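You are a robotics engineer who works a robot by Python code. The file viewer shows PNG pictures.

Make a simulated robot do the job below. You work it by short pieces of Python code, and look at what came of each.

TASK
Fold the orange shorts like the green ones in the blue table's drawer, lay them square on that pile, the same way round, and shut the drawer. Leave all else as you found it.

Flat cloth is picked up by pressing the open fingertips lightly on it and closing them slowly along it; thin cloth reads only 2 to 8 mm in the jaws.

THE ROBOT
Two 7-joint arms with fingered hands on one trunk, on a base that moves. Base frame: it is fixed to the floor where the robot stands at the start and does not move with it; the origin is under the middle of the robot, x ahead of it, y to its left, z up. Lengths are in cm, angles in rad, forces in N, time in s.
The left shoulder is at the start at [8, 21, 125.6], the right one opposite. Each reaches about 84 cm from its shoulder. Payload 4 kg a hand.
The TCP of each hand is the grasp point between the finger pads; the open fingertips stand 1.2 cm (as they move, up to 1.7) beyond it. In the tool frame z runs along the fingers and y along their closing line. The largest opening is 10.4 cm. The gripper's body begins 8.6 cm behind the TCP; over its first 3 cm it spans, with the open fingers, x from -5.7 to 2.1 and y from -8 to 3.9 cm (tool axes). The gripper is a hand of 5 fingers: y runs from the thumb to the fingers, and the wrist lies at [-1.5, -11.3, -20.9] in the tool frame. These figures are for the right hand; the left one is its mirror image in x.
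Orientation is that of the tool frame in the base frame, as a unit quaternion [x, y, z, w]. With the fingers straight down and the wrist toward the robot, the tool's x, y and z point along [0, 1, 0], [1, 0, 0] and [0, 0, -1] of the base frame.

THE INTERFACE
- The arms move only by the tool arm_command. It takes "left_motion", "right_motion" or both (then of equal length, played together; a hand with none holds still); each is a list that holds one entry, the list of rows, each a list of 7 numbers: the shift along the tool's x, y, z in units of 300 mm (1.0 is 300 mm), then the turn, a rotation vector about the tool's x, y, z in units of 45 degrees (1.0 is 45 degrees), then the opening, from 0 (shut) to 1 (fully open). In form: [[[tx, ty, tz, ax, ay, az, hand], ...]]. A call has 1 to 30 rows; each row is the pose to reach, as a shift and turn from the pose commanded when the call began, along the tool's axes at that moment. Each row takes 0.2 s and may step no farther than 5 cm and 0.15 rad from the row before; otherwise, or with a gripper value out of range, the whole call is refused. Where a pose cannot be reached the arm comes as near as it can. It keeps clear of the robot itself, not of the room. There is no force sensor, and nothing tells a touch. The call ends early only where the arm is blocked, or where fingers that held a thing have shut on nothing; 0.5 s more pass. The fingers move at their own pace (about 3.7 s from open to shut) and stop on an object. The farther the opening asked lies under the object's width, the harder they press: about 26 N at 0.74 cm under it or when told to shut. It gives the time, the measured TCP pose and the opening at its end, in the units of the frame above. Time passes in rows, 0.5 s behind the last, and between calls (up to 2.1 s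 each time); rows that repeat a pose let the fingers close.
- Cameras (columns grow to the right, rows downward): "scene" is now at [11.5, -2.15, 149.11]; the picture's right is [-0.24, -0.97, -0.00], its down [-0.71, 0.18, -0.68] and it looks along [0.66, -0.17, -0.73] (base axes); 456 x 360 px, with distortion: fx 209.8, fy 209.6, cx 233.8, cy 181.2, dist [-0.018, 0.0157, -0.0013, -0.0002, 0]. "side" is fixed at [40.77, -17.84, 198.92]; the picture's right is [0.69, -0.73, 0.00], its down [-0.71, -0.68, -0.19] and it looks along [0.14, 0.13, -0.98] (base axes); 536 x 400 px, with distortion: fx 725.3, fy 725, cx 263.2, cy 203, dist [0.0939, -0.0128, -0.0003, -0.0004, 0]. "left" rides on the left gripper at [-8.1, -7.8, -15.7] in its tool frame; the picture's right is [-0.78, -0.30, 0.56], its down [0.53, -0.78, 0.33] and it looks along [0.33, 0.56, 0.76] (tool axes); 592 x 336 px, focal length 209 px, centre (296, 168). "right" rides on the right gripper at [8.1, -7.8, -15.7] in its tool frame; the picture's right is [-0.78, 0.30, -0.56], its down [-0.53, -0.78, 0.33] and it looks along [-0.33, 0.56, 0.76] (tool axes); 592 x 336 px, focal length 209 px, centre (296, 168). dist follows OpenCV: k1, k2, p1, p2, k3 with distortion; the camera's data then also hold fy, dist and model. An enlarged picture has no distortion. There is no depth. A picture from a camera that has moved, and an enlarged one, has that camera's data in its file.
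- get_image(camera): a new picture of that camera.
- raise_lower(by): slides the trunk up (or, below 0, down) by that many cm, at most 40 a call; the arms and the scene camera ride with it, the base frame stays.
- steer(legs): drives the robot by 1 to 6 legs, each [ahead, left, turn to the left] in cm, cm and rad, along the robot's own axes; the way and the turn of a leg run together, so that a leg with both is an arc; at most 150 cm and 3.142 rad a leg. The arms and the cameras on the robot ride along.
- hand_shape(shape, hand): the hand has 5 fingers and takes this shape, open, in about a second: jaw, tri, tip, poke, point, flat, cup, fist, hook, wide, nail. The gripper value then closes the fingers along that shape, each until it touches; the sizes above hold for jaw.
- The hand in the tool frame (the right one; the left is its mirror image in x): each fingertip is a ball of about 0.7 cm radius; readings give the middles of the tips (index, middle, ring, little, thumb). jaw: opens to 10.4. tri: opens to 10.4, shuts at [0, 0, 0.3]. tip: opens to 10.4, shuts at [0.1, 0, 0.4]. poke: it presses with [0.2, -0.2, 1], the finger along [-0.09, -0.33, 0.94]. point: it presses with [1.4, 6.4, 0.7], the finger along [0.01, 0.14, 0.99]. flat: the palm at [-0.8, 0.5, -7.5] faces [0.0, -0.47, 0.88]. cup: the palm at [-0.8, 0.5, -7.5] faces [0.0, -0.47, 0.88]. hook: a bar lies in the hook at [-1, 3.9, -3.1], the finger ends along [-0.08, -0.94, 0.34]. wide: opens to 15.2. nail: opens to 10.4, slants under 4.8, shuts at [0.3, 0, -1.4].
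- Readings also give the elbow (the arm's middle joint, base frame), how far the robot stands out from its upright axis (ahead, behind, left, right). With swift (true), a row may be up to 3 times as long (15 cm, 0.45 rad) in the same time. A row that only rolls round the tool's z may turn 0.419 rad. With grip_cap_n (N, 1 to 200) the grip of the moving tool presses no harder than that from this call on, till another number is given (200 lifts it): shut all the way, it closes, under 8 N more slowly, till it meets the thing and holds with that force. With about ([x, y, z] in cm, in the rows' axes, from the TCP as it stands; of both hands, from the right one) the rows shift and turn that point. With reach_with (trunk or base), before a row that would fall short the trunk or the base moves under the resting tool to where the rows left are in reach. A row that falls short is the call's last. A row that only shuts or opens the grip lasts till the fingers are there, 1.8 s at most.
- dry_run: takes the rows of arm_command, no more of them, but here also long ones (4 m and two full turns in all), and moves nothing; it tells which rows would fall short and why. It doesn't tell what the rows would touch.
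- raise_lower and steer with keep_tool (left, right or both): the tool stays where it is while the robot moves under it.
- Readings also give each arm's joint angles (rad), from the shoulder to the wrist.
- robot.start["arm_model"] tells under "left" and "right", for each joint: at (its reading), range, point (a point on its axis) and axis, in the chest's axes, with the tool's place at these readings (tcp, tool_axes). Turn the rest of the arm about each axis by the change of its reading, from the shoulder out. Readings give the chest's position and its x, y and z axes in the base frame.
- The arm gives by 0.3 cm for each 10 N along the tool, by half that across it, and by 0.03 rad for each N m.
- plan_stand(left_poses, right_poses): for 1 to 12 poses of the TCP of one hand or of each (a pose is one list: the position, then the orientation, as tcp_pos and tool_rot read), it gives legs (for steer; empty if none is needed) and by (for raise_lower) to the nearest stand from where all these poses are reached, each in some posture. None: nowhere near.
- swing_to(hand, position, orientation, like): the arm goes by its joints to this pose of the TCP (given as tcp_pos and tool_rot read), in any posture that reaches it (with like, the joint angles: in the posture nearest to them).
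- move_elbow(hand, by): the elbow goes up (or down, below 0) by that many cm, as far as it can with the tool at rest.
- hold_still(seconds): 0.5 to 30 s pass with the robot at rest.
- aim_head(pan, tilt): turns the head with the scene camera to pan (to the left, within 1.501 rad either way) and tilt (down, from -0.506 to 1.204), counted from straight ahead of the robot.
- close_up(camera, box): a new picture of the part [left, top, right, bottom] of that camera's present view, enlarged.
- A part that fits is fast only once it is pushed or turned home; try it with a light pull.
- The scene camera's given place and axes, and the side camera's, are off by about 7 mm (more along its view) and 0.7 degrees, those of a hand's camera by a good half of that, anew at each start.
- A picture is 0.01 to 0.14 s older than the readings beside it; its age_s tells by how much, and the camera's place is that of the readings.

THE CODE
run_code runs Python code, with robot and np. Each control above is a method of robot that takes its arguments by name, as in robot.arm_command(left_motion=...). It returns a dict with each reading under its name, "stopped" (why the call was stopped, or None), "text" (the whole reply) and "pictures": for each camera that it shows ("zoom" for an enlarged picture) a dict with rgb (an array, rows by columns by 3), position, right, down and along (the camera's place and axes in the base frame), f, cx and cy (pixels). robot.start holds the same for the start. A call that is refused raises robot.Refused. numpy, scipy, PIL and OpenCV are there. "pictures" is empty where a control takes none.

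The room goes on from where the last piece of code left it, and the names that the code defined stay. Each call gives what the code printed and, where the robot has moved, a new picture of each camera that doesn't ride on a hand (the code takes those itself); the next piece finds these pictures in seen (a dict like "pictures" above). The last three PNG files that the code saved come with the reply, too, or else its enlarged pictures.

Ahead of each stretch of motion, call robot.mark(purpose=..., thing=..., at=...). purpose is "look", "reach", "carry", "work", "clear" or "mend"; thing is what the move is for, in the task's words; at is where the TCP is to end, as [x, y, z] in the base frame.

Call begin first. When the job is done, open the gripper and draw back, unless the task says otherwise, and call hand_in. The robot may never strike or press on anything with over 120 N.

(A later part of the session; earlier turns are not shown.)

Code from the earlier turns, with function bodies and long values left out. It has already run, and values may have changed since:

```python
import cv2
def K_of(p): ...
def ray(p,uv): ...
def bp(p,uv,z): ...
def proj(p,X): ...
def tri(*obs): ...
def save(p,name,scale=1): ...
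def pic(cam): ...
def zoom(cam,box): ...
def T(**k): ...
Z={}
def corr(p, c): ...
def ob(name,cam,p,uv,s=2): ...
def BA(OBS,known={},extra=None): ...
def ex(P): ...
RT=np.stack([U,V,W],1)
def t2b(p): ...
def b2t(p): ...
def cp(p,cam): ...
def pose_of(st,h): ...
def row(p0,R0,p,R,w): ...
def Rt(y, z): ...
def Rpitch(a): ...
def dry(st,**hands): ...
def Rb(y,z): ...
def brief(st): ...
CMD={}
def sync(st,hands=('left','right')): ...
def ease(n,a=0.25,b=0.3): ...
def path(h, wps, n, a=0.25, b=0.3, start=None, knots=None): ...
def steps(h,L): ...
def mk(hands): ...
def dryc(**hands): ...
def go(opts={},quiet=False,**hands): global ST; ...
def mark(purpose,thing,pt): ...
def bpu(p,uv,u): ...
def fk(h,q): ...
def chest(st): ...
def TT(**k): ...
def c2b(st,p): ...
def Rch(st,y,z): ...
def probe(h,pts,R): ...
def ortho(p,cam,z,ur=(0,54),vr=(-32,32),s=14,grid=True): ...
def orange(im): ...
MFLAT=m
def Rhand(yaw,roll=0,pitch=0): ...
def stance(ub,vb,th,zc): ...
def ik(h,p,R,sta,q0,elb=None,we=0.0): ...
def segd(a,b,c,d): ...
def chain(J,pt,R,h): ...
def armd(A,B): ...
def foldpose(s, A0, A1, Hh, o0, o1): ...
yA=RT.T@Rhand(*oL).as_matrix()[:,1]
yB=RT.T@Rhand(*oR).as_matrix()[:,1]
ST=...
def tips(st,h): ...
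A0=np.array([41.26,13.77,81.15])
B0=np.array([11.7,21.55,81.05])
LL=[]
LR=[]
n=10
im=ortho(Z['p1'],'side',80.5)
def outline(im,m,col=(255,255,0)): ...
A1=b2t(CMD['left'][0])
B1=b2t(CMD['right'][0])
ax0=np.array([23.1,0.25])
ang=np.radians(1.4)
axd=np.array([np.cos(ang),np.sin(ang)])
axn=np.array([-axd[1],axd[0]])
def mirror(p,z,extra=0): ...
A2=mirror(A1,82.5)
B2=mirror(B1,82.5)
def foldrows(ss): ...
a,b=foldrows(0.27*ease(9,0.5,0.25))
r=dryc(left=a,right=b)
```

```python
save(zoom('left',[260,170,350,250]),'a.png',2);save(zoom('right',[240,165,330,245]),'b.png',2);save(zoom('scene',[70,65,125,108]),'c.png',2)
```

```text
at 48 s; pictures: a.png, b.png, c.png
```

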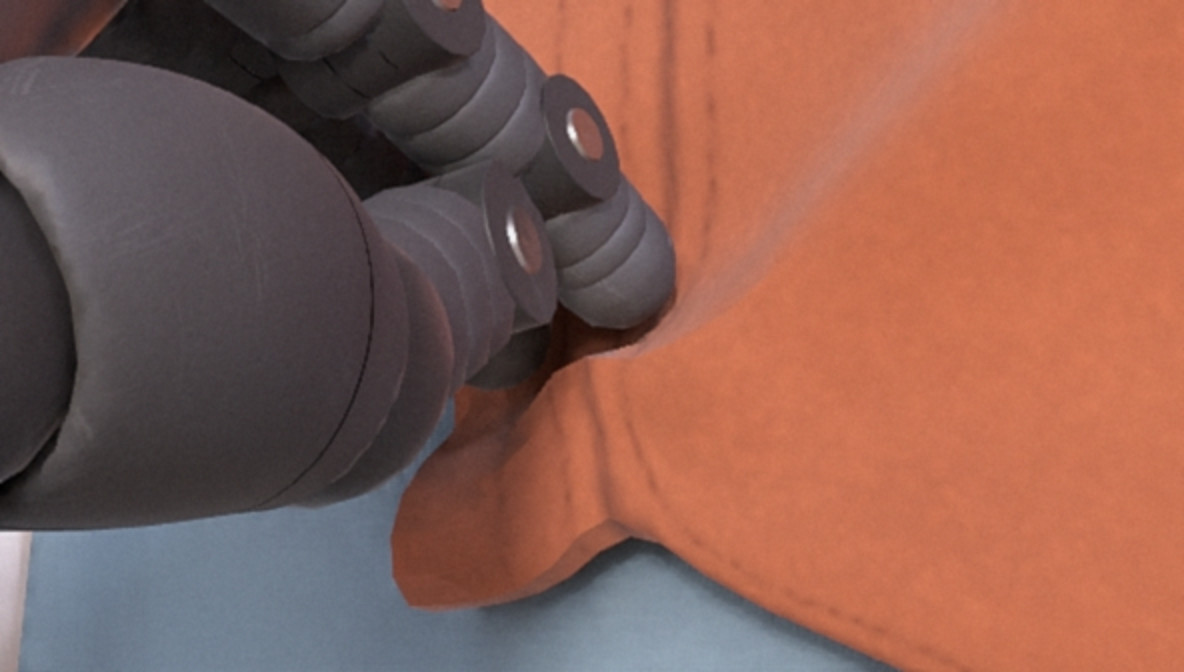

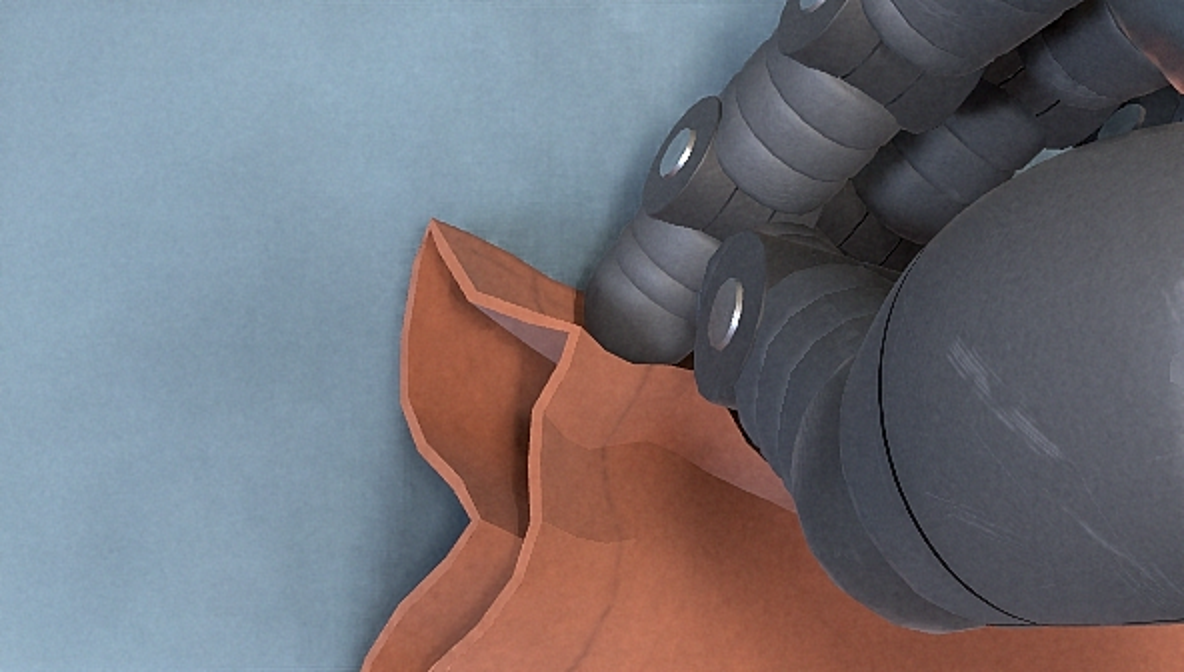

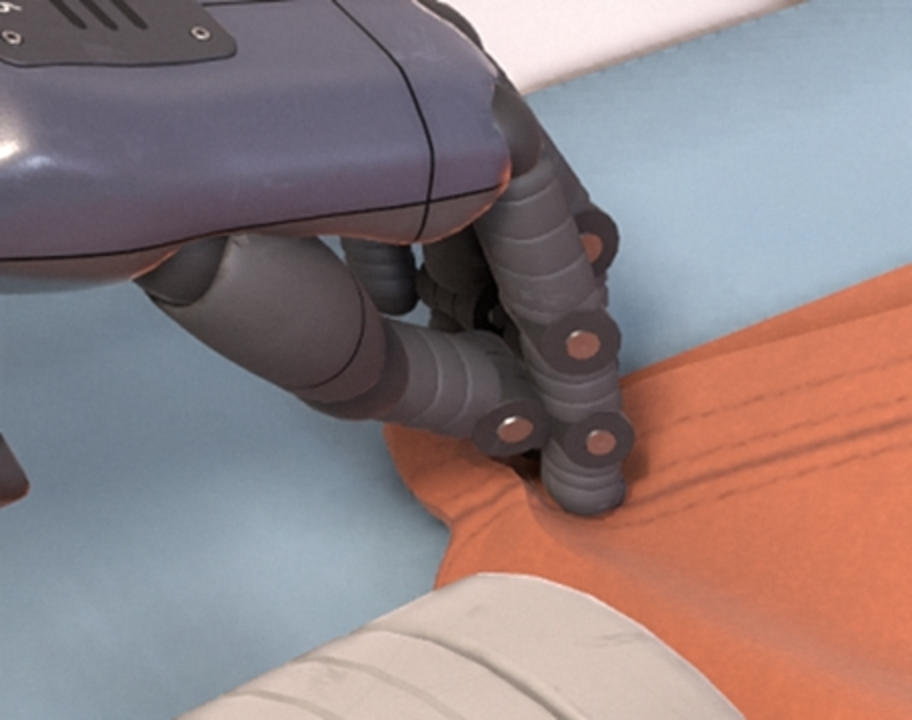

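```python
sync(ST)
a,b=foldrows(0.012+0.098*ease(6,0.4,0.4))
go(left=a,right=b)
print(ST['left_fingertips'],ST['right_fingertips'])
save(zoom('left',[220,130,400,290]),'a.png',2);save(zoom('right',[190,130,370,290]),'b.png',2);save(zoom('scene',[50,40,250,200]),'c.png',2)
```

```text
left err(t) [ 0.07  0.01 -0.07] 0.003
right err(t) [ 0.05 -0.05  0.04] 0.007
t 51.6 stopped None
left tcp(t) [42.   10.47 84.28] y [ 0.33 -0.94  0.06] z [ 0.19  0.   -0.98] w 0.0 elbow(t) [  7.11  30.   110.8 ] q [0.827, 1.403, -1.691, 0.55, 2.224, -0.911, -1.346]
right tcp(t) [11.43 16.93 86.68] y [0.21 0.98 0.  ] z [ 0.13 -0.02 -0.99] w 0.08 elbow(t) [-16.37 -10.38  99.1 ] q [-0.85, 1.052, -0.319, 0.778, 0.656, -1.248, -0.841]
base(t) [-37.4    3.74] -0.499 chest z 115.57
[[-0.85, 0.13, 0.43], [1.13, 0.28, 0.53], [2.78, 0.32, 0.03], [4.18, 0.47, -1.2], [0.16, 0.54, -0.27]] [[0.72, 0.44, 0.44], [-1.15, 0.45, 0.31], [-2.82, 0.29, 0.03], [-4.29, 0.53, -1.21], [-0.1, 0.47, -0.35]]
at 52 s; pictures: scene, side, a.png, b.png, c.png
```

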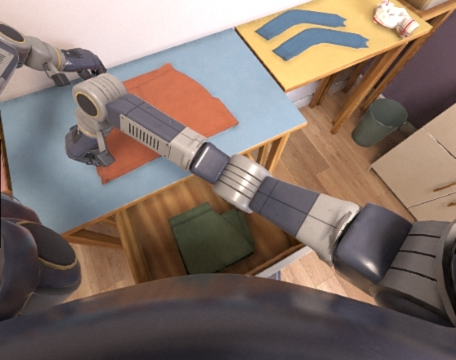

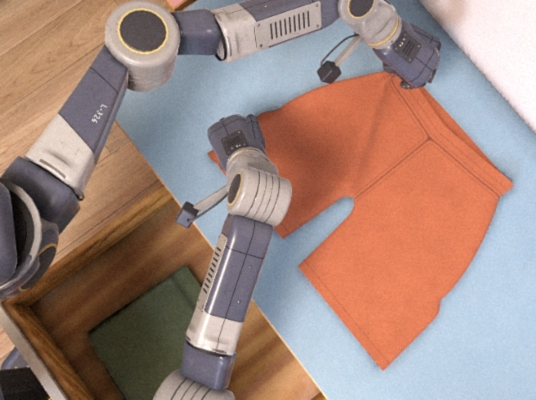

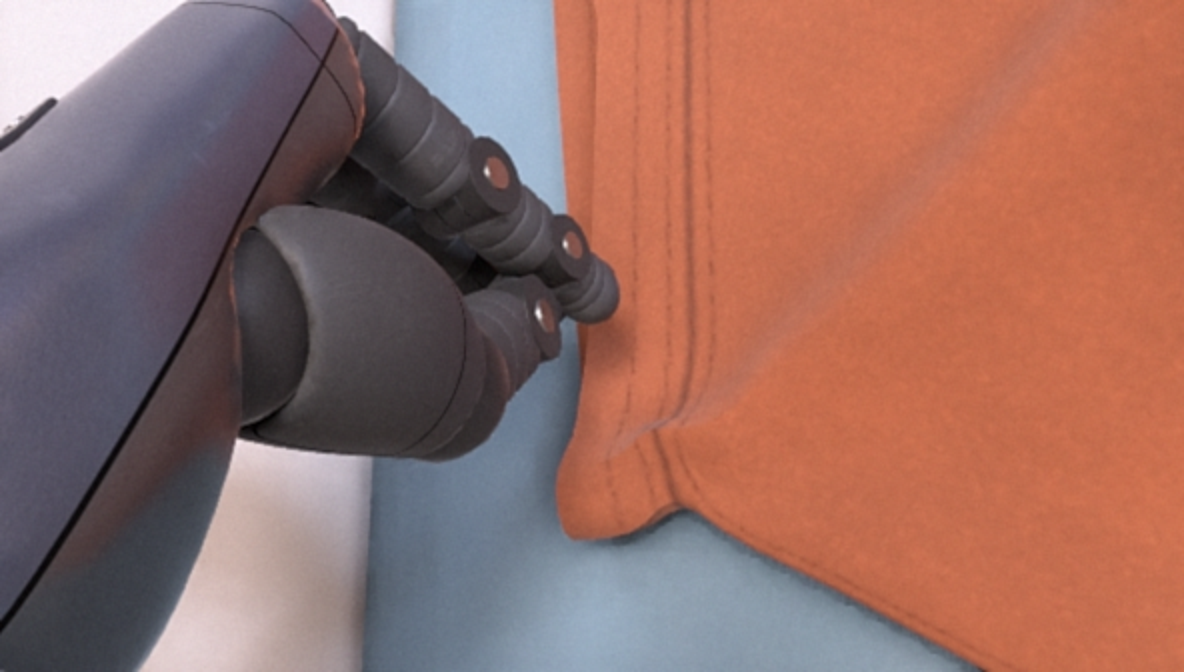

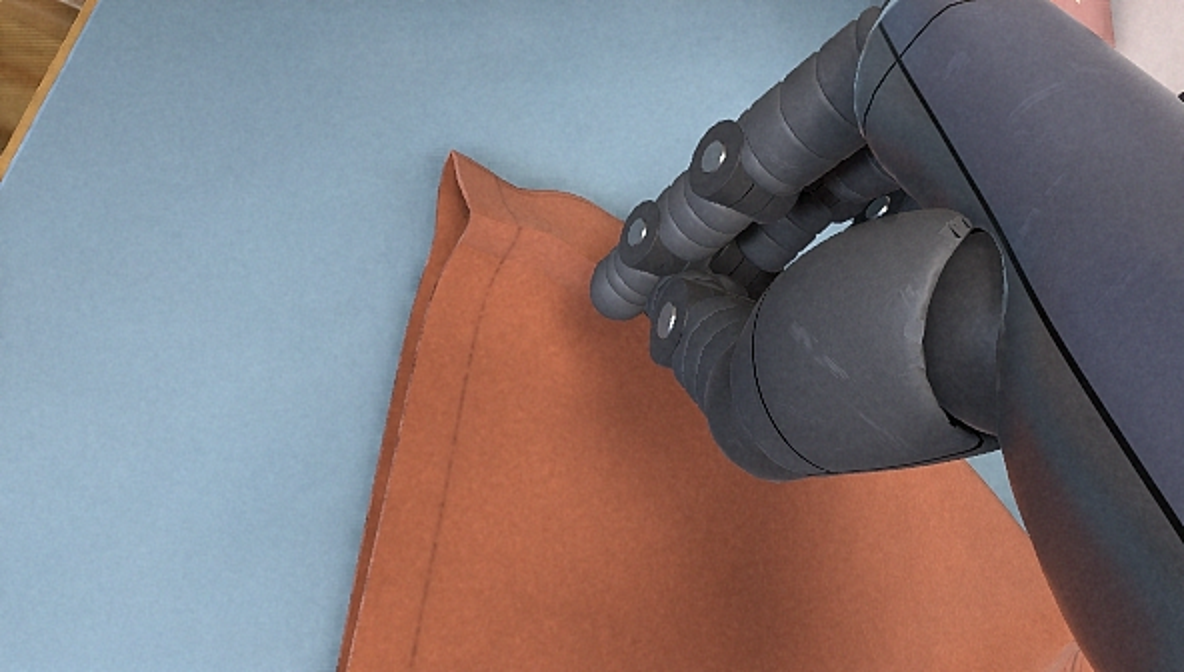

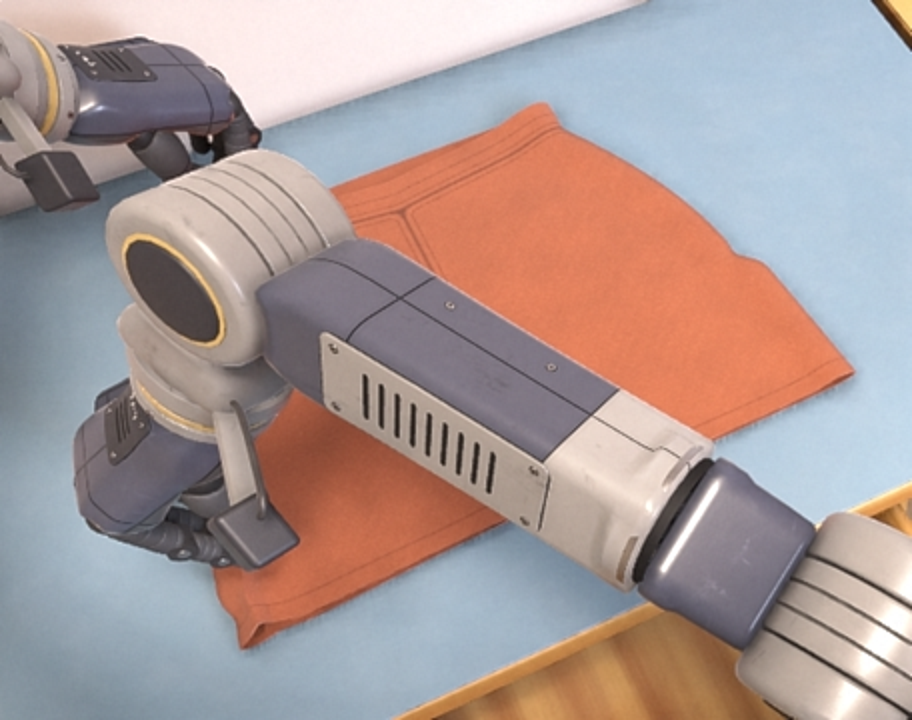

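```python
PL=pic('left');PR=pic('right');Z['p2']=zoom('side',[180,40,536,400])
a_=ortho(PL,'left',80.6,(30,50),(2,24),24);b_=ortho(PR,'right',80.6,(3,23),(8,30),24)
save(np.hstack([a_,b_]),'a.png')
save(outline(ortho(Z['p2'],'side',80.5),MFLAT),'b.png')
```

```text
at 52 s; pictures: a.png, b.png
```

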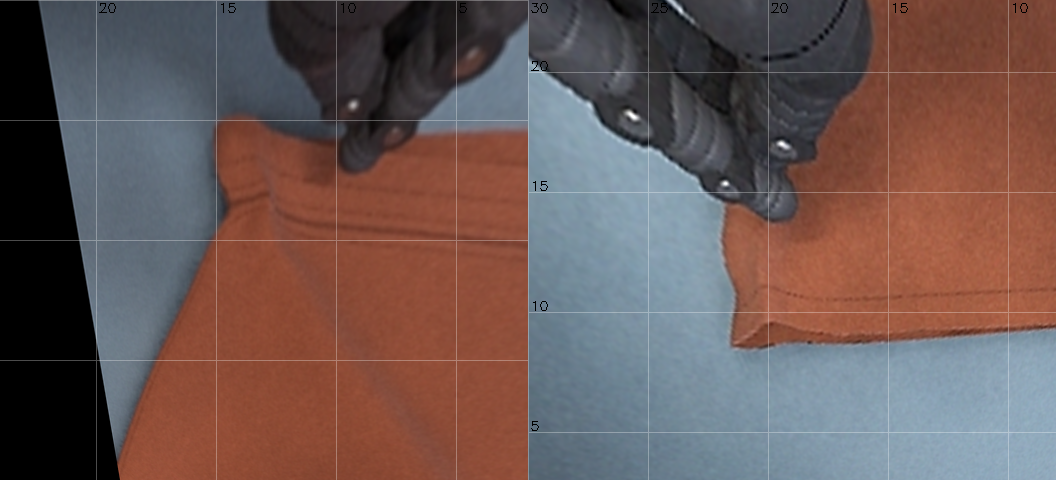

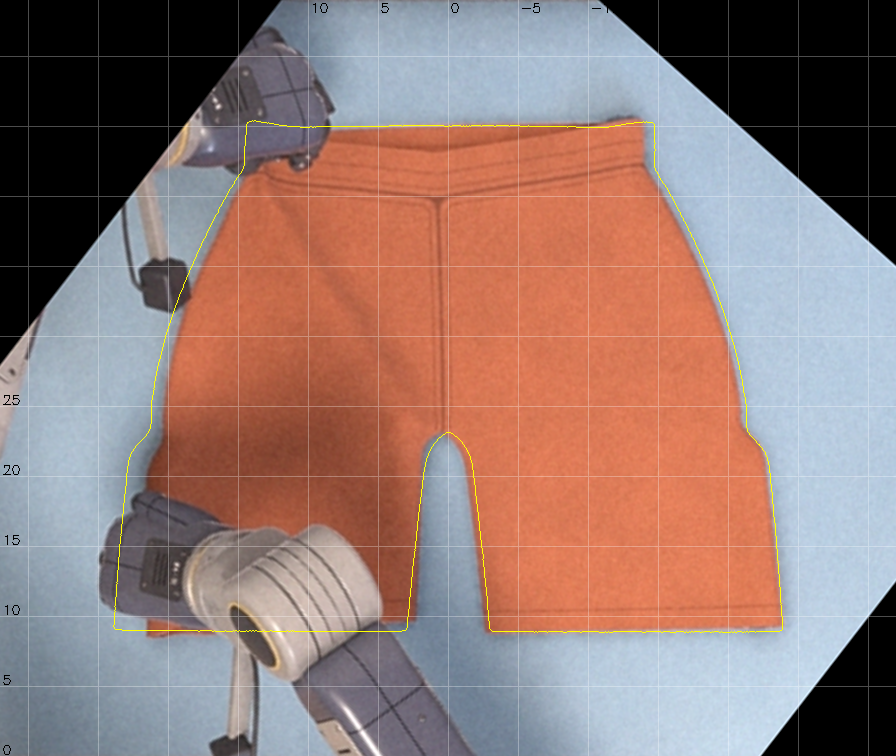

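```python
oL=(-70,9,0);oR=(78,-6,0)
yA=RT.T@Rhand(*oL).as_matrix()[:,1];yB=RT.T@Rhand(*oR).as_matrix()[:,1]
A0=np.array([40.9,11.4,81.2]);B0=np.array([12.0,18.0,81.1]);W0=5.8
def approach(h,P0,o,w,n1=9,n2=4,hz=2.2):
    L=path(h,[(t2b(P0+[0,0,hz]),Rhand(*o),w)],n1,a=0.2,b=0.05)
    L=[(p,R,min(w,CMD[h][2]+0.7*(i+1)) if CMD[h][2]<w else max(w,CMD[h][2]-0.7*(i+1))) for i,(p,R,_) in enumerate(L)]
    return L+path(h,[(t2b(P0),Rhand(*o),w)],n2,a=0,b=0.7,start=L[-1])
LL=approach('left',A0,oL,W0,10);LR=approach('right',B0,oR,W0,10)
LL.append(LL[-1]);LR.append(LR[-1])
n=11
for i in range(1,n+1):
    w=W0-(W0-1.4)*i/n;sh=(W0-w)/2
    LL.append((t2b(A0+sh*yA),Rhand(*oL),w));LR.append((t2b(B0-sh*yB),Rhand(*oR),w))
r=dryc(left=LL,right=LR)
if 'fall short' not in r['text']:
    mark('mend','the orange shorts',B0)
    go(left=LL,right=LR)
    print(ST['left_fingertips'],ST['right_fingertips']);print(tips(ST,'left'));print(tips(ST,'right'))
    save(zoom('left',[245,150,365,260]),'a.png',2);save(zoom('right',[225,150,345,260]),'b.png',2);save(zoom('scene',[70,60,135,112]),'c.png',2)
```

```text
left max step [0.69 0.01]
right max step [0.69 0.  ]
every row is in reach
left err(t) [0.02 0.05 0.24] 0.003
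right err(t) [0.02 0.01 0.15] 0.003
t 57.3 stopped None
left tcp(t) [41.67  9.38 81.44] y [ 0.34 -0.94  0.  ] z [ 0.15  0.05 -0.99] w 1.25 elbow(t) [  7.81  27.47 109.9 ] q [0.738, 1.367, -1.719, 0.447, 2.21, -0.916, -1.335]
right tcp(t) [11.56 15.86 81.25] y [0.21 0.98 0.  ] z [ 0.11 -0.02 -0.99] w 1.52 elbow(t) [-17.13 -10.7   98.  ] q [-0.843, 1.004, -0.3, 0.672, 0.688, -1.15, -0.941]
base(t) [-37.4    3.74] -0.499 chest z 115.69
[[-0.58, 1.33, 0.33], [1.16, 1.12, 0.19], [2.57, 1.16, 0.16], [4.29, 1.26, -1.18], [-0.2, -0.09, -0.07]] [[0.66, 1.51, 0.24], [-1.06, 1.56, 0.29], [-2.79, 1.25, -0.01], [-4.34, 1.37, -1.19], [0.12, -0.08, -0.23]]
[[41.64  7.95 81.03]
 [43.16  8.73 81.44]
 [44.48  9.17 81.69]
 [45.91  9.59 83.28]
 [41.45  9.4  81.48]]
[[11.26 17.47 80.94]
 [12.95 17.16 81.08]
 [14.54 16.5  81.56]
 [15.94 16.32 82.9 ]
 [11.41 15.81 81.47]]
at 57 s; pictures: scene, side, a.png, b.png, c.png
```

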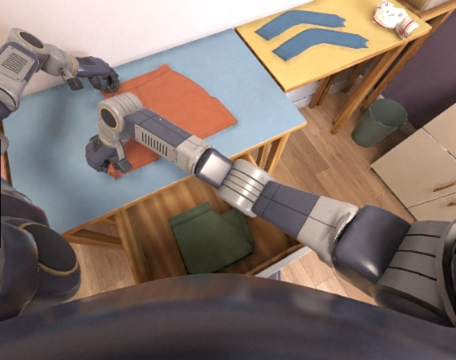

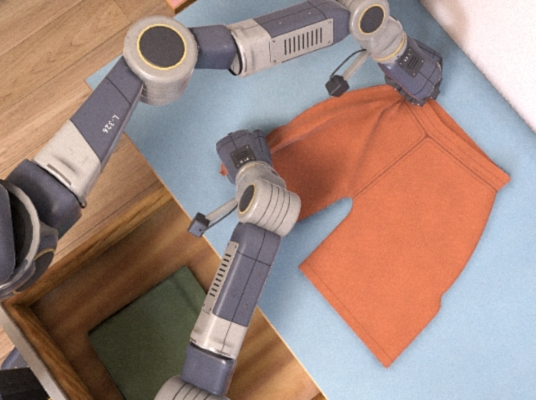

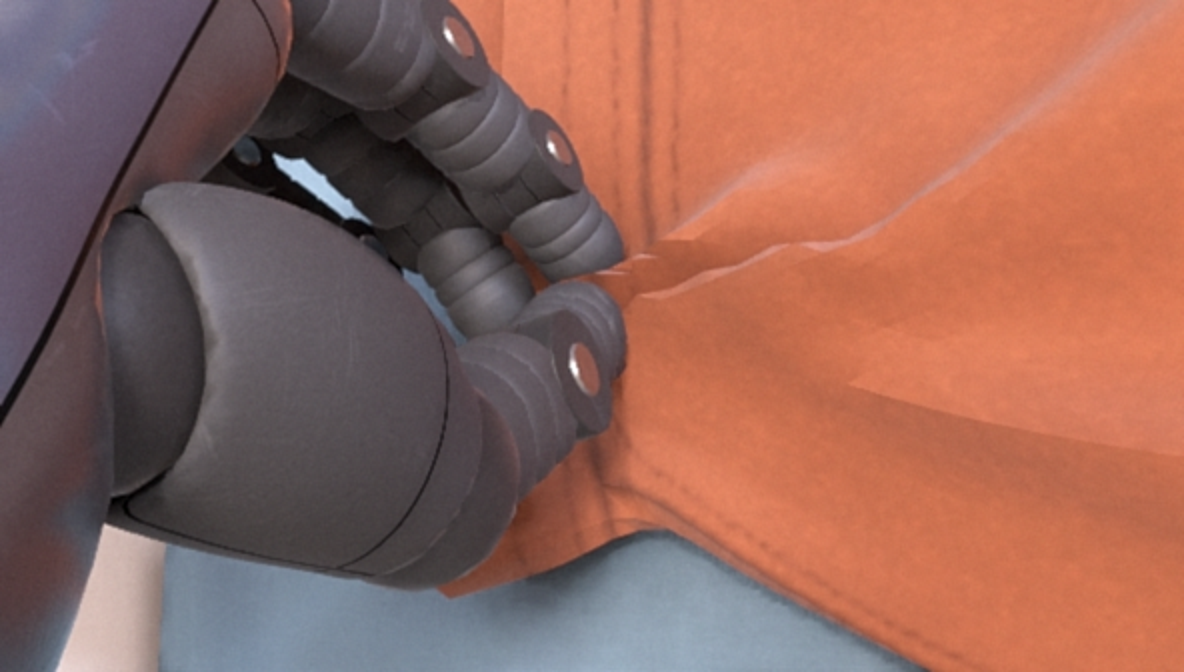

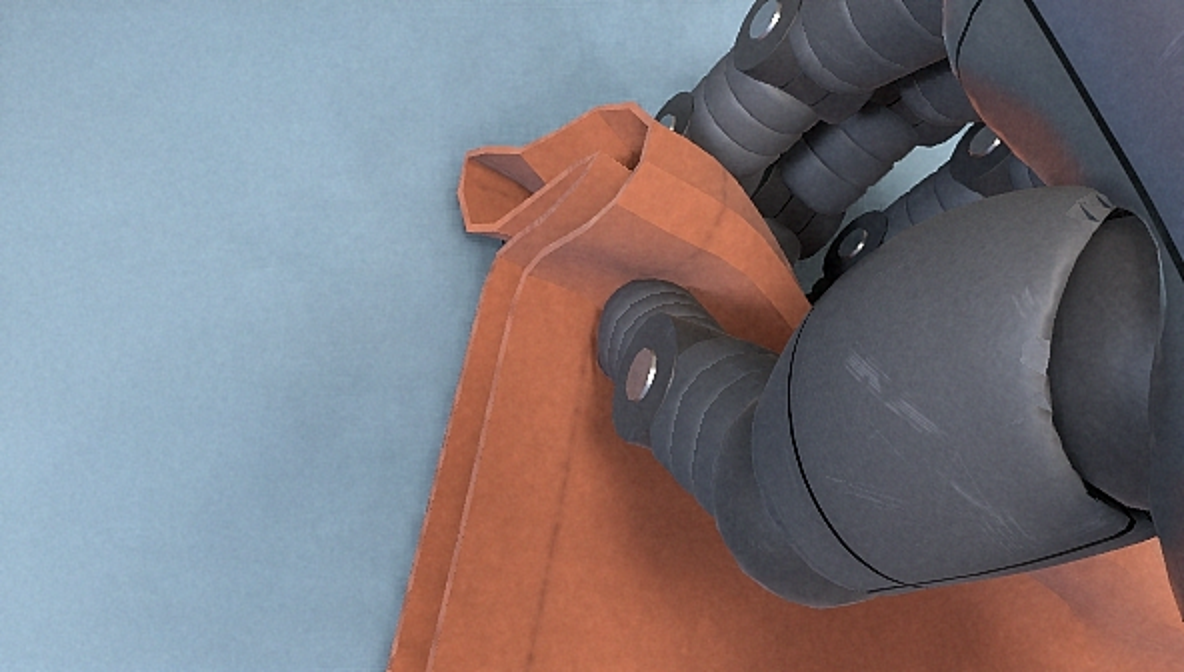

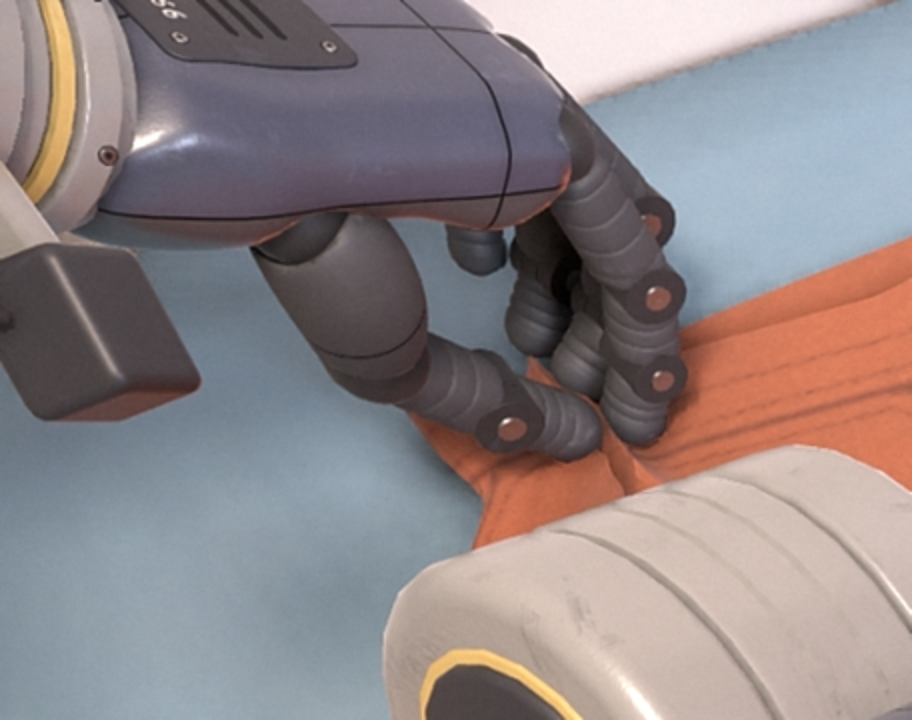

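```python
pa=b2t(CMD['left'][0]);pb=b2t(CMD['right'][0])
LL=[];LR=[]
for i,w in enumerate([0.95,0.5,0.0,0.0]):
    k=min(1,(i+1)/3)
    LL.append((t2b(pa+0.5*k*yA+[0,0,0.12*k]),Rhand(*oL),w));LR.append((t2b(pb+0.3*k*yB+[0,0,0.08*k]),Rhand(*oR),w))
go(opts=dict(grip_cap_n=6),left=LL,right=LR)
print(ST['left_fingertips'],ST['right_fingertips']);print(tips(ST,'left'));print(tips(ST,'right'))
save(zoom('left',[245,150,365,260]),'a.png',2);save(zoom('right',[225,150,345,260]),'b.png',2);save(zoom('scene',[70,60,135,112]),'c.png',2)
```

```text
left err(t) [-0.03  0.04  0.11] 0.002
right err(t) [-0.01 -0.06  0.07] 0.002
t 58.4 stopped None
left tcp(t) [41.8   8.91 81.43] y [ 0.34 -0.94  0.  ] z [ 0.15  0.05 -0.99] w 0.86 elbow(t) [  7.97  27.09 109.9 ] q [0.723, 1.367, -1.716, 0.435, 2.206, -0.916, -1.332]
right tcp(t) [11.59 16.08 81.25] y [0.21 0.98 0.  ] z [ 0.1  -0.02 -0.99] w 1.13 elbow(t) [-17.05 -10.59  98.2 ] q [-0.848, 1.012, -0.298, 0.658, 0.688, -1.148, -0.939]
base(t) [-37.4    3.74] -0.499 chest z 115.68
[[-0.58, 0.91, 0.37], [1.11, 1.23, 0.22], [2.65, 0.86, 0.13], [4.19, 1.07, -1.17], [-0.01, -0.59, 0.11]] [[0.61, 1.18, 0.25], [-1.07, 1.3, 0.3], [-2.81, 1.01, 0.12], [-4.23, 1.07, -1.3], [0.08, -0.49, 0.11]]
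[[41.62  7.88 80.97]
 [43.28  8.13 81.39]
 [44.57  9.   81.72]
 [45.88  9.25 83.24]
 [41.6   9.46 81.32]]
[[11.27 17.35 80.94]
 [12.93 17.12 81.06]
 [14.55 16.49 81.42]
 [15.8  16.28 82.98]
 [11.42 15.61 81.13]]
at 58 s; pictures: scene, side, a.png, b.png, c.png
```

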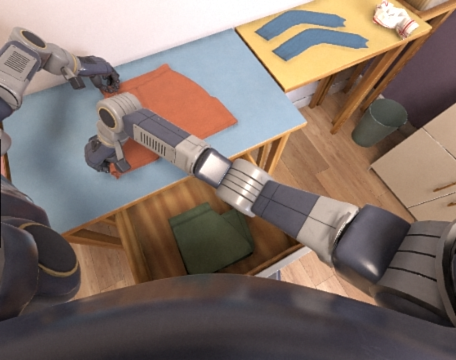

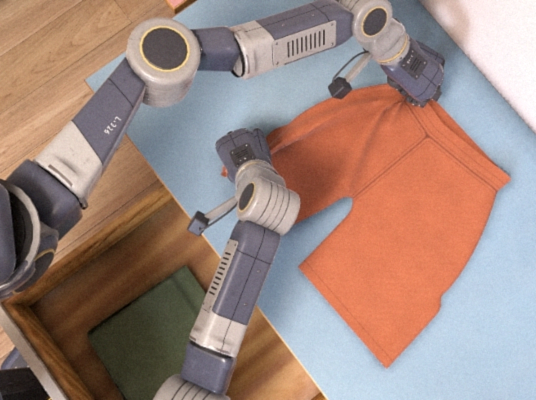

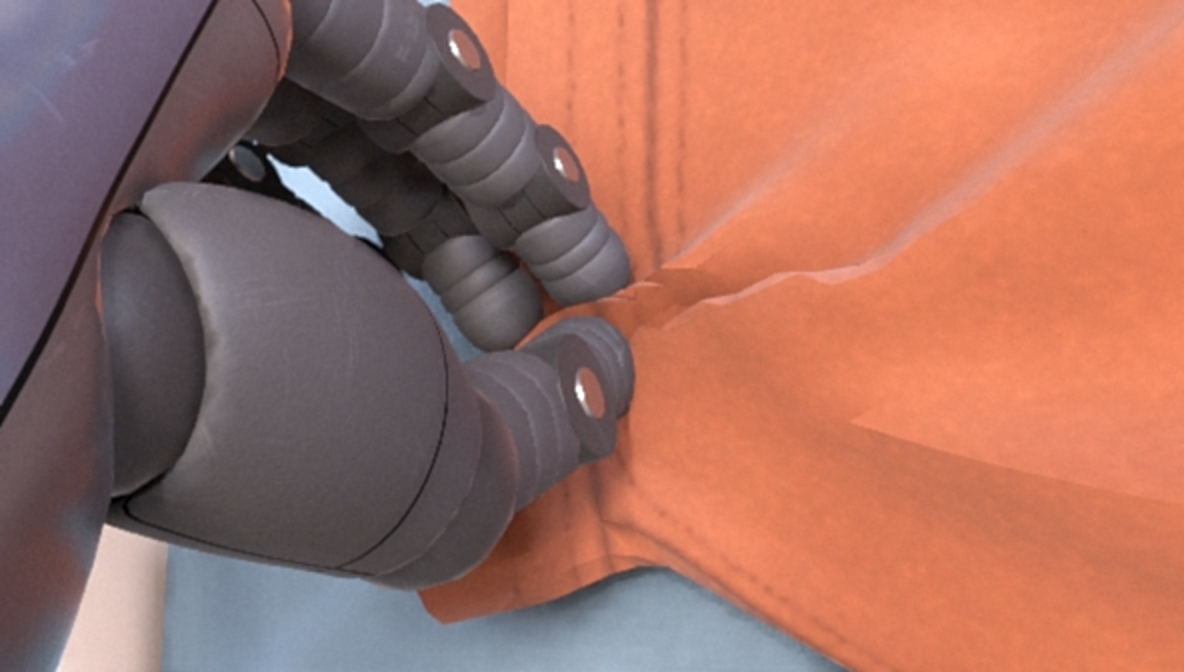

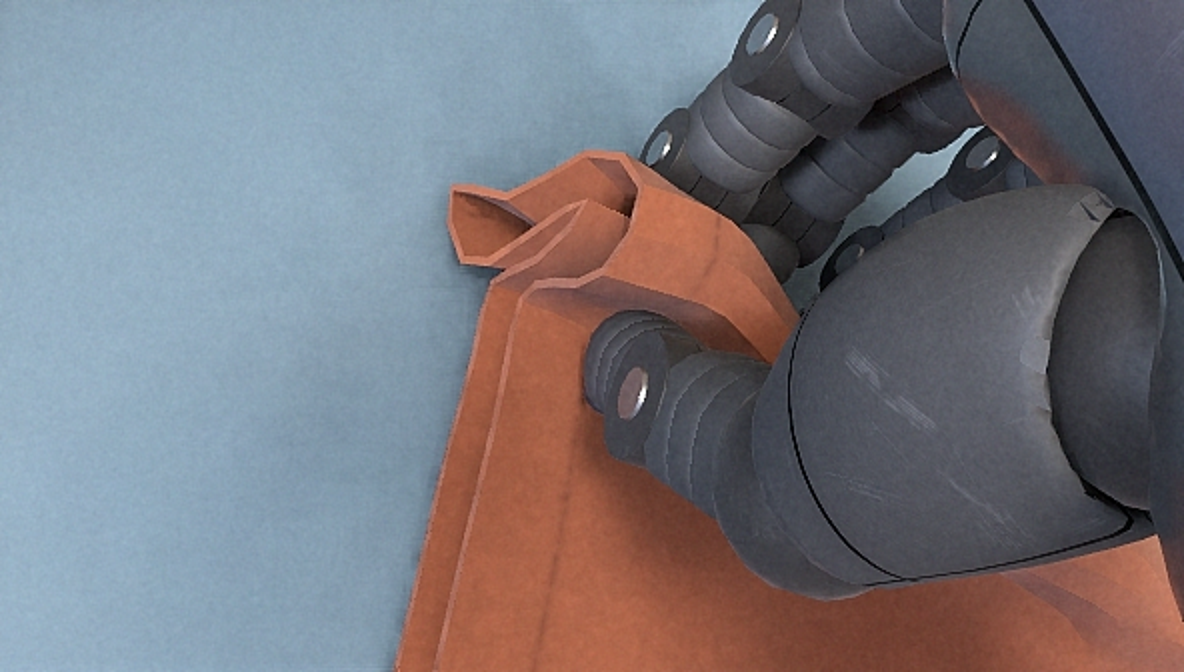

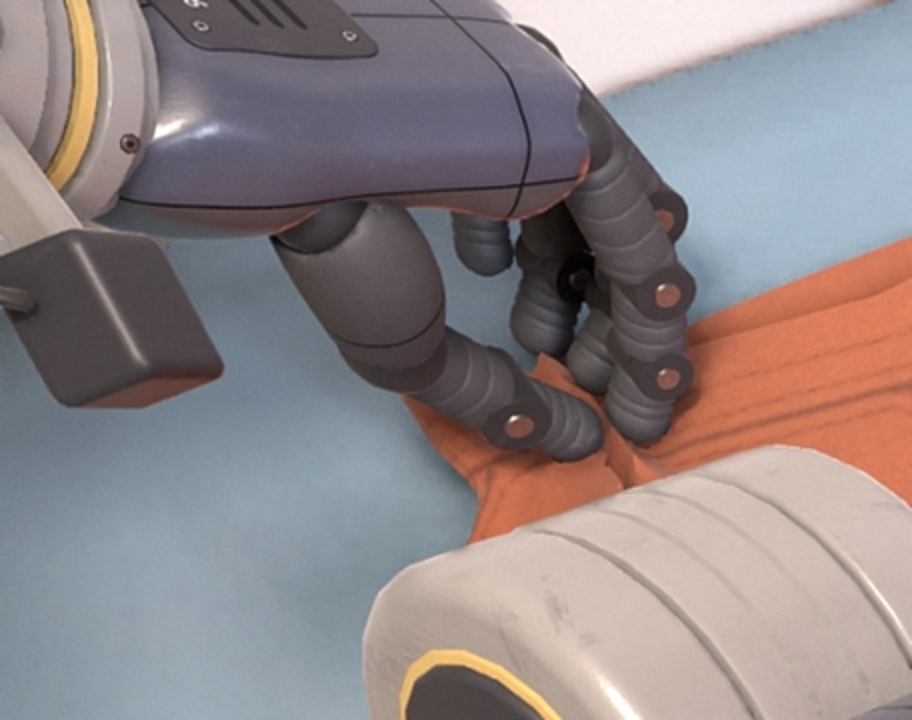

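```python
Z['p3']=zoom('side',[180,40,536,400])
save(outline(ortho(Z['p3'],'side',80.5),MFLAT),'b.png')
PL=pic('left');PR=pic('right')
a_=ortho(PL,'left',80.6,(20,50),(-6,20),20);b_=ortho(PR,'right',80.6,(0,30),(0,26),20)
save(np.hstack([a_,b_]),'a.png')
```

```text
at 58 s; pictures: b.png, a.png
```

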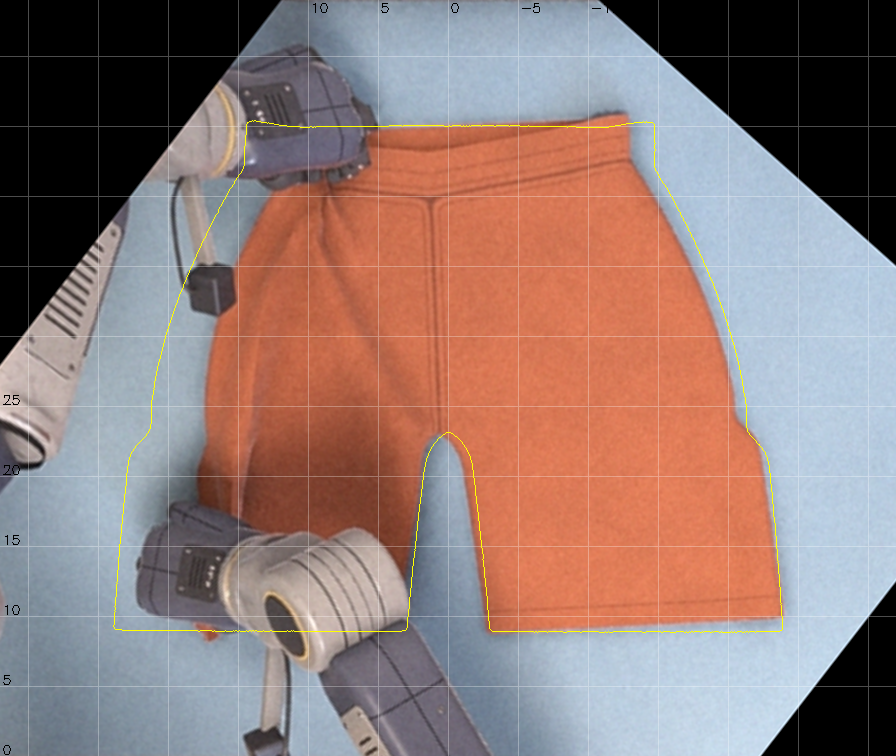

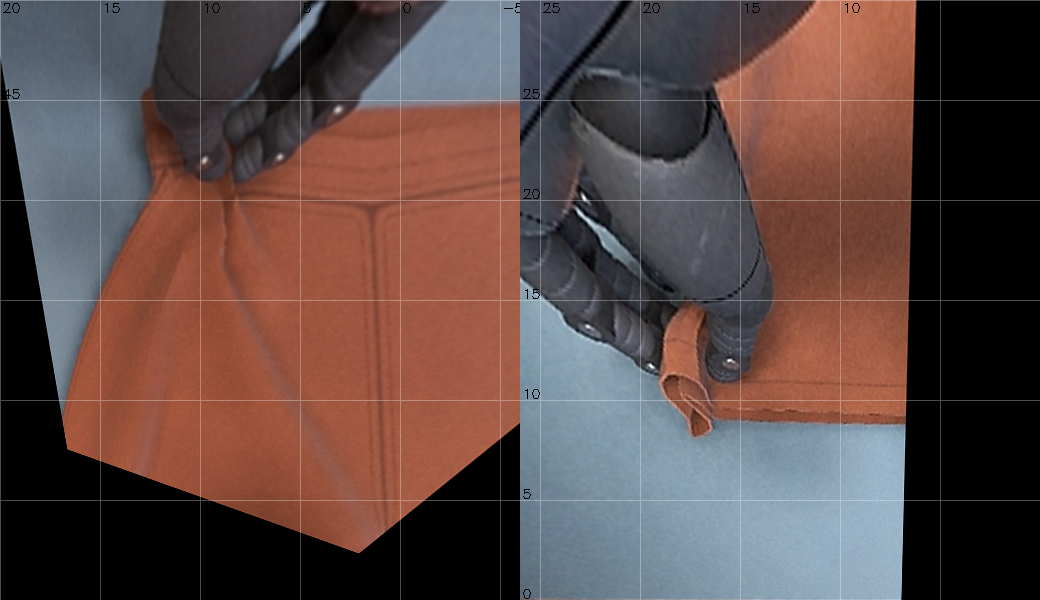

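```python
A1=b2t(CMD['left'][0]);B1=b2t(CMD['right'][0]);print(A1,B1)
ax0=np.array([23.1,0.6]);ang=np.radians(2.3);axd=np.array([np.cos(ang),np.sin(ang)]);axn=np.array([-axd[1],axd[0]])
A2=mirror(A1,82.9,-0.3);B2=mirror(B1,83.0,0.2);print(A2,B2)
def foldrows(ss):
    a=[];b=[]
    for s in ss:
        pl,Rl=foldpose(s,A1,A2,6.0,oL,(-66,20,0))
        pr,Rr=foldpose(s,B1,B2,13.3,oR,(82,-6,30))
        a.append((t2b(pl),Rl,0));b.append((t2b(pr),Rr,0))
    return a,b
a,b=foldrows(np.linspace(0,1,21)[1:]);r=dryc(left=a,right=b)
a,b=foldrows(0.22*ease(8,0.5,0.25))
mark('work','the orange shorts',B2)
go(left=a,right=b)
print(ST['left_fingertips'],ST['right_fingertips'])
save(zoom('left',[220,110,440,300]),'a.png',2);save(zoom('right',[160,110,380,300]),'b.png',2);save(zoom('scene',[50,40,250,200]),'c.png',2)
```

```text
[41.82  8.86 81.32] [11.6  16.14 81.18]
[42.41 -5.83 82.9 ] [ 12.9  -16.01  83.  ]
left max step [1.1  0.01]
right max step [2.38 0.03]
every row is in reach
left err(t) [ 0.05 -0.04 -0.01] 0.003
right err(t) [ 0.01  0.   -0.02] 0.006
t 60.4 stopped None
left tcp(t) [41.97  6.36 85.4 ] y [ 0.36 -0.93  0.  ] z [ 0.19  0.07 -0.98] w 0.86 elbow(t) [  8.14  27.93 112.9 ] q [0.75, 1.471, -1.792, 0.607, 2.187, -0.838, -1.157]
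right tcp(t) [11.83 10.76 89.94] y [0.18 0.98 0.11] z [ 0.12  0.09 -0.99] w 0.74 elbow(t) [-16.61 -14.06  97.3 ] q [-0.7, 0.988, -0.239, 0.962, 0.771, -1.393, -0.949]
base(t) [-37.4    3.74] -0.499 chest z 115.46
[[-0.58, 0.91, 0.37], [1.11, 1.23, 0.22], [2.66, 0.7, 0.12], [4.19, 1.07, -1.17], [-0.06, -0.6, 0.1]] [[0.59, 1.1, 0.26], [-1.11, 1.13, 0.3], [-2.67, 0.71, 0.0], [-4.21, 0.8, -1.18], [0.0, -0.73, 0.16]]
at 61 s; pictures: scene, side, a.png, b.png, c.png
```

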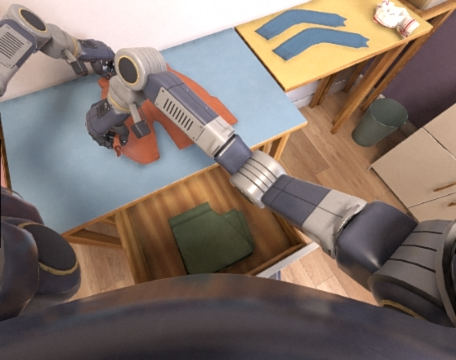

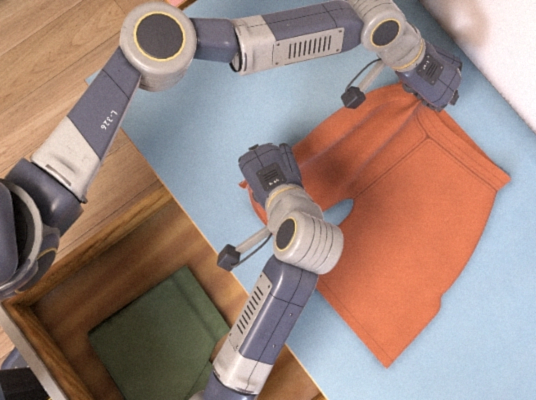

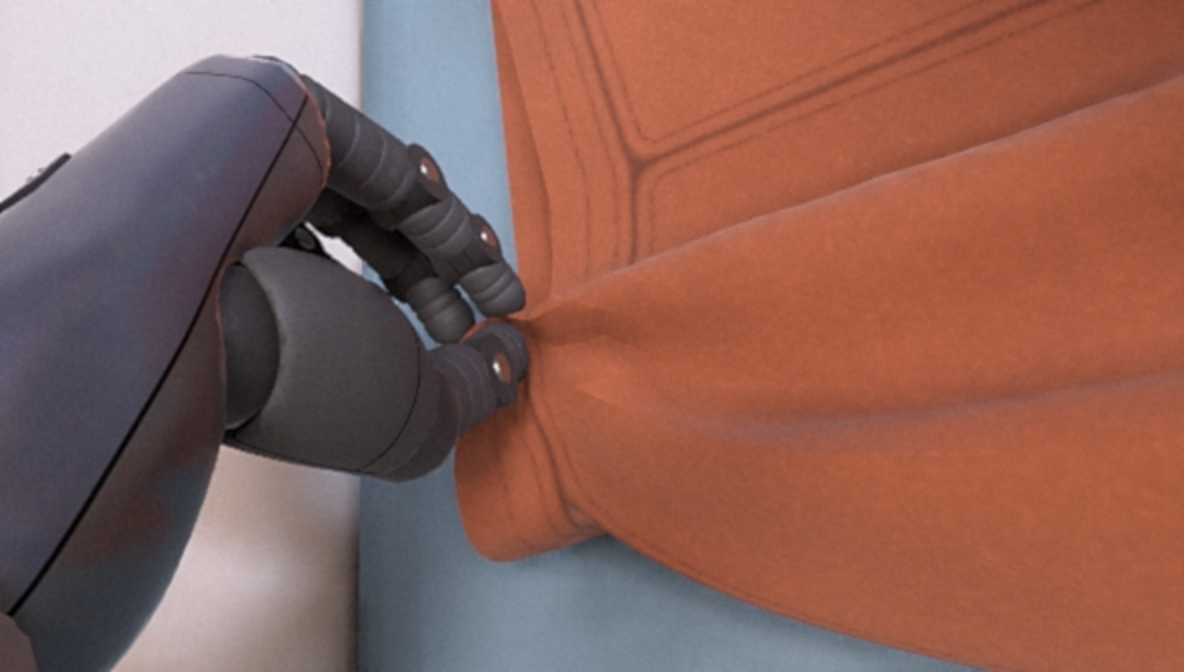

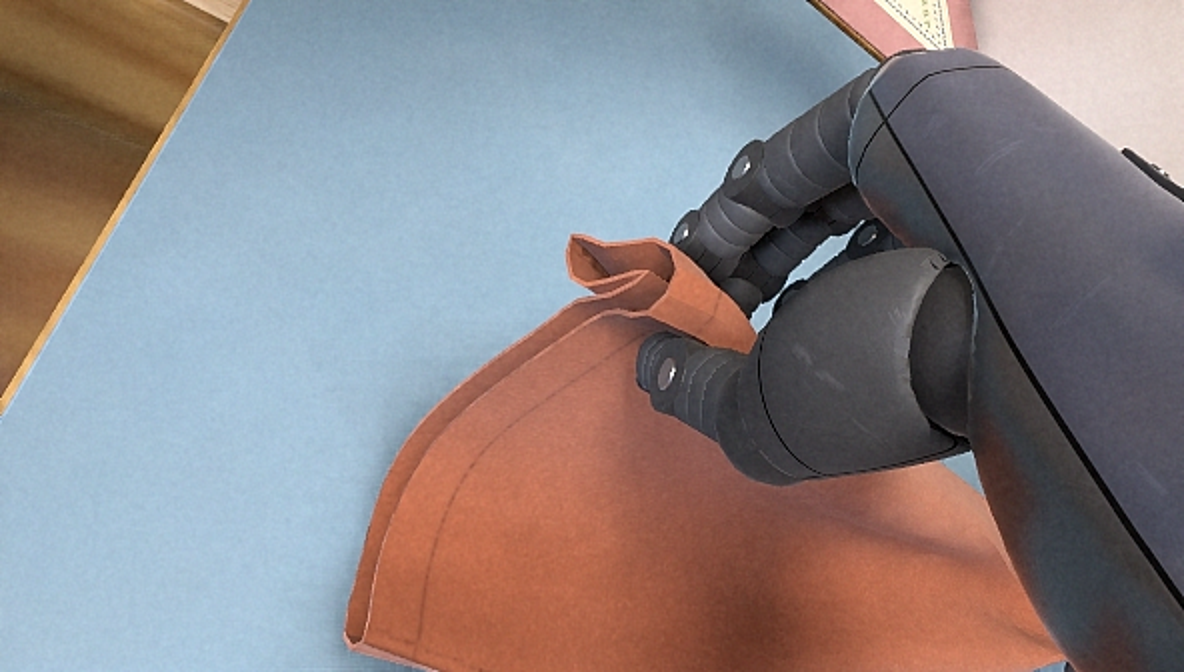

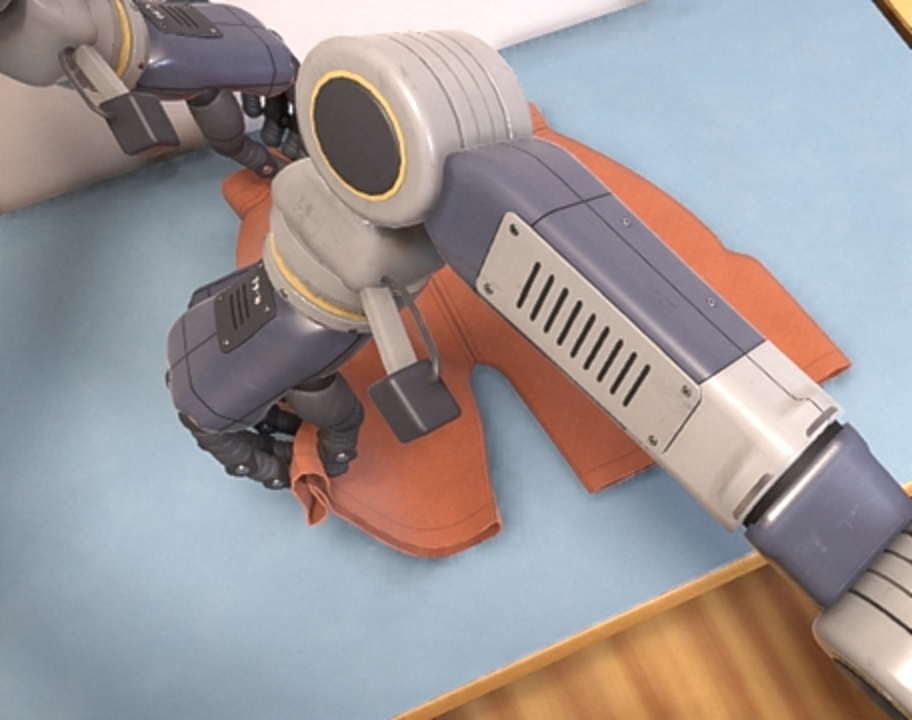

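```python
oL2=(-66,20,0);oR2=(82,-6,20)
A3=np.array([42.4,-5.2,84.0]);B3=np.array([12.8,-15.4,85.0])
kn=np.array([0.2,0.42,0.7,1.0])
a=path('left',[(t2b([42.05,4.0,87.1]),Rhand(-69,12),0),(t2b([42.15,1.3,87.8]),Rhand(-68,14.5),0),(t2b([42.3,-2.2,86.8]),Rhand(-67,17.5),0),(t2b(A3),Rhand(*oL2),0)],17,knots=kn)
b=path('right',[(t2b([12.0,6.0,94.3]),Rhand(79.5,-6,10),0),(t2b([12.25,0,96.2]),Rhand(80,-6,14),0),(t2b([12.55,-8.3,93.0]),Rhand(81,-6,17),0),(t2b(B3),Rhand(*oR2),0)],17,knots=kn)
r=dryc(left=a,right=b)
if 'fall short' not in r['text']:
    mark('work','the orange shorts',B3)
    go(left=a,right=b)
    save(zoom('left',[220,90,470,320]),'a.png',2);save(zoom('right',[130,90,380,320]),'b.png',2);save(zoom('scene',[90,50,270,190]),'c.png',2)
```

```text
left max step [0.97 0.01]
right max step [2.45 0.02]
every row is in reach
left err(t) [ 0.03 -0.09  0.05] 0.007
right err(t) [ 0.05 -0.03 -0.07] 0.004
t 64.4 stopped None
left tcp(t) [42.43 -5.29 84.05] y [ 0.4  -0.92  0.01] z [ 0.32  0.13 -0.94] w 0.86 elbow(t) [  9.67  20.68 113.6 ] q [0.506, 1.478, -1.946, 0.632, 1.99, -0.557, -0.782]
right tcp(t) [ 12.85 -15.43  84.93] y [0.1  0.94 0.34] z [ 0.15  0.32 -0.94] w 0.59 elbow(t) [-18.72 -25.22  95.6 ] q [-0.195, 0.909, -0.045, 0.777, 1.04, -1.679, -1.635]
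base(t) [-37.4    3.74] -0.499 chest z 115.61
at 64 s; pictures: scene, side, a.png, b.png, c.png
```

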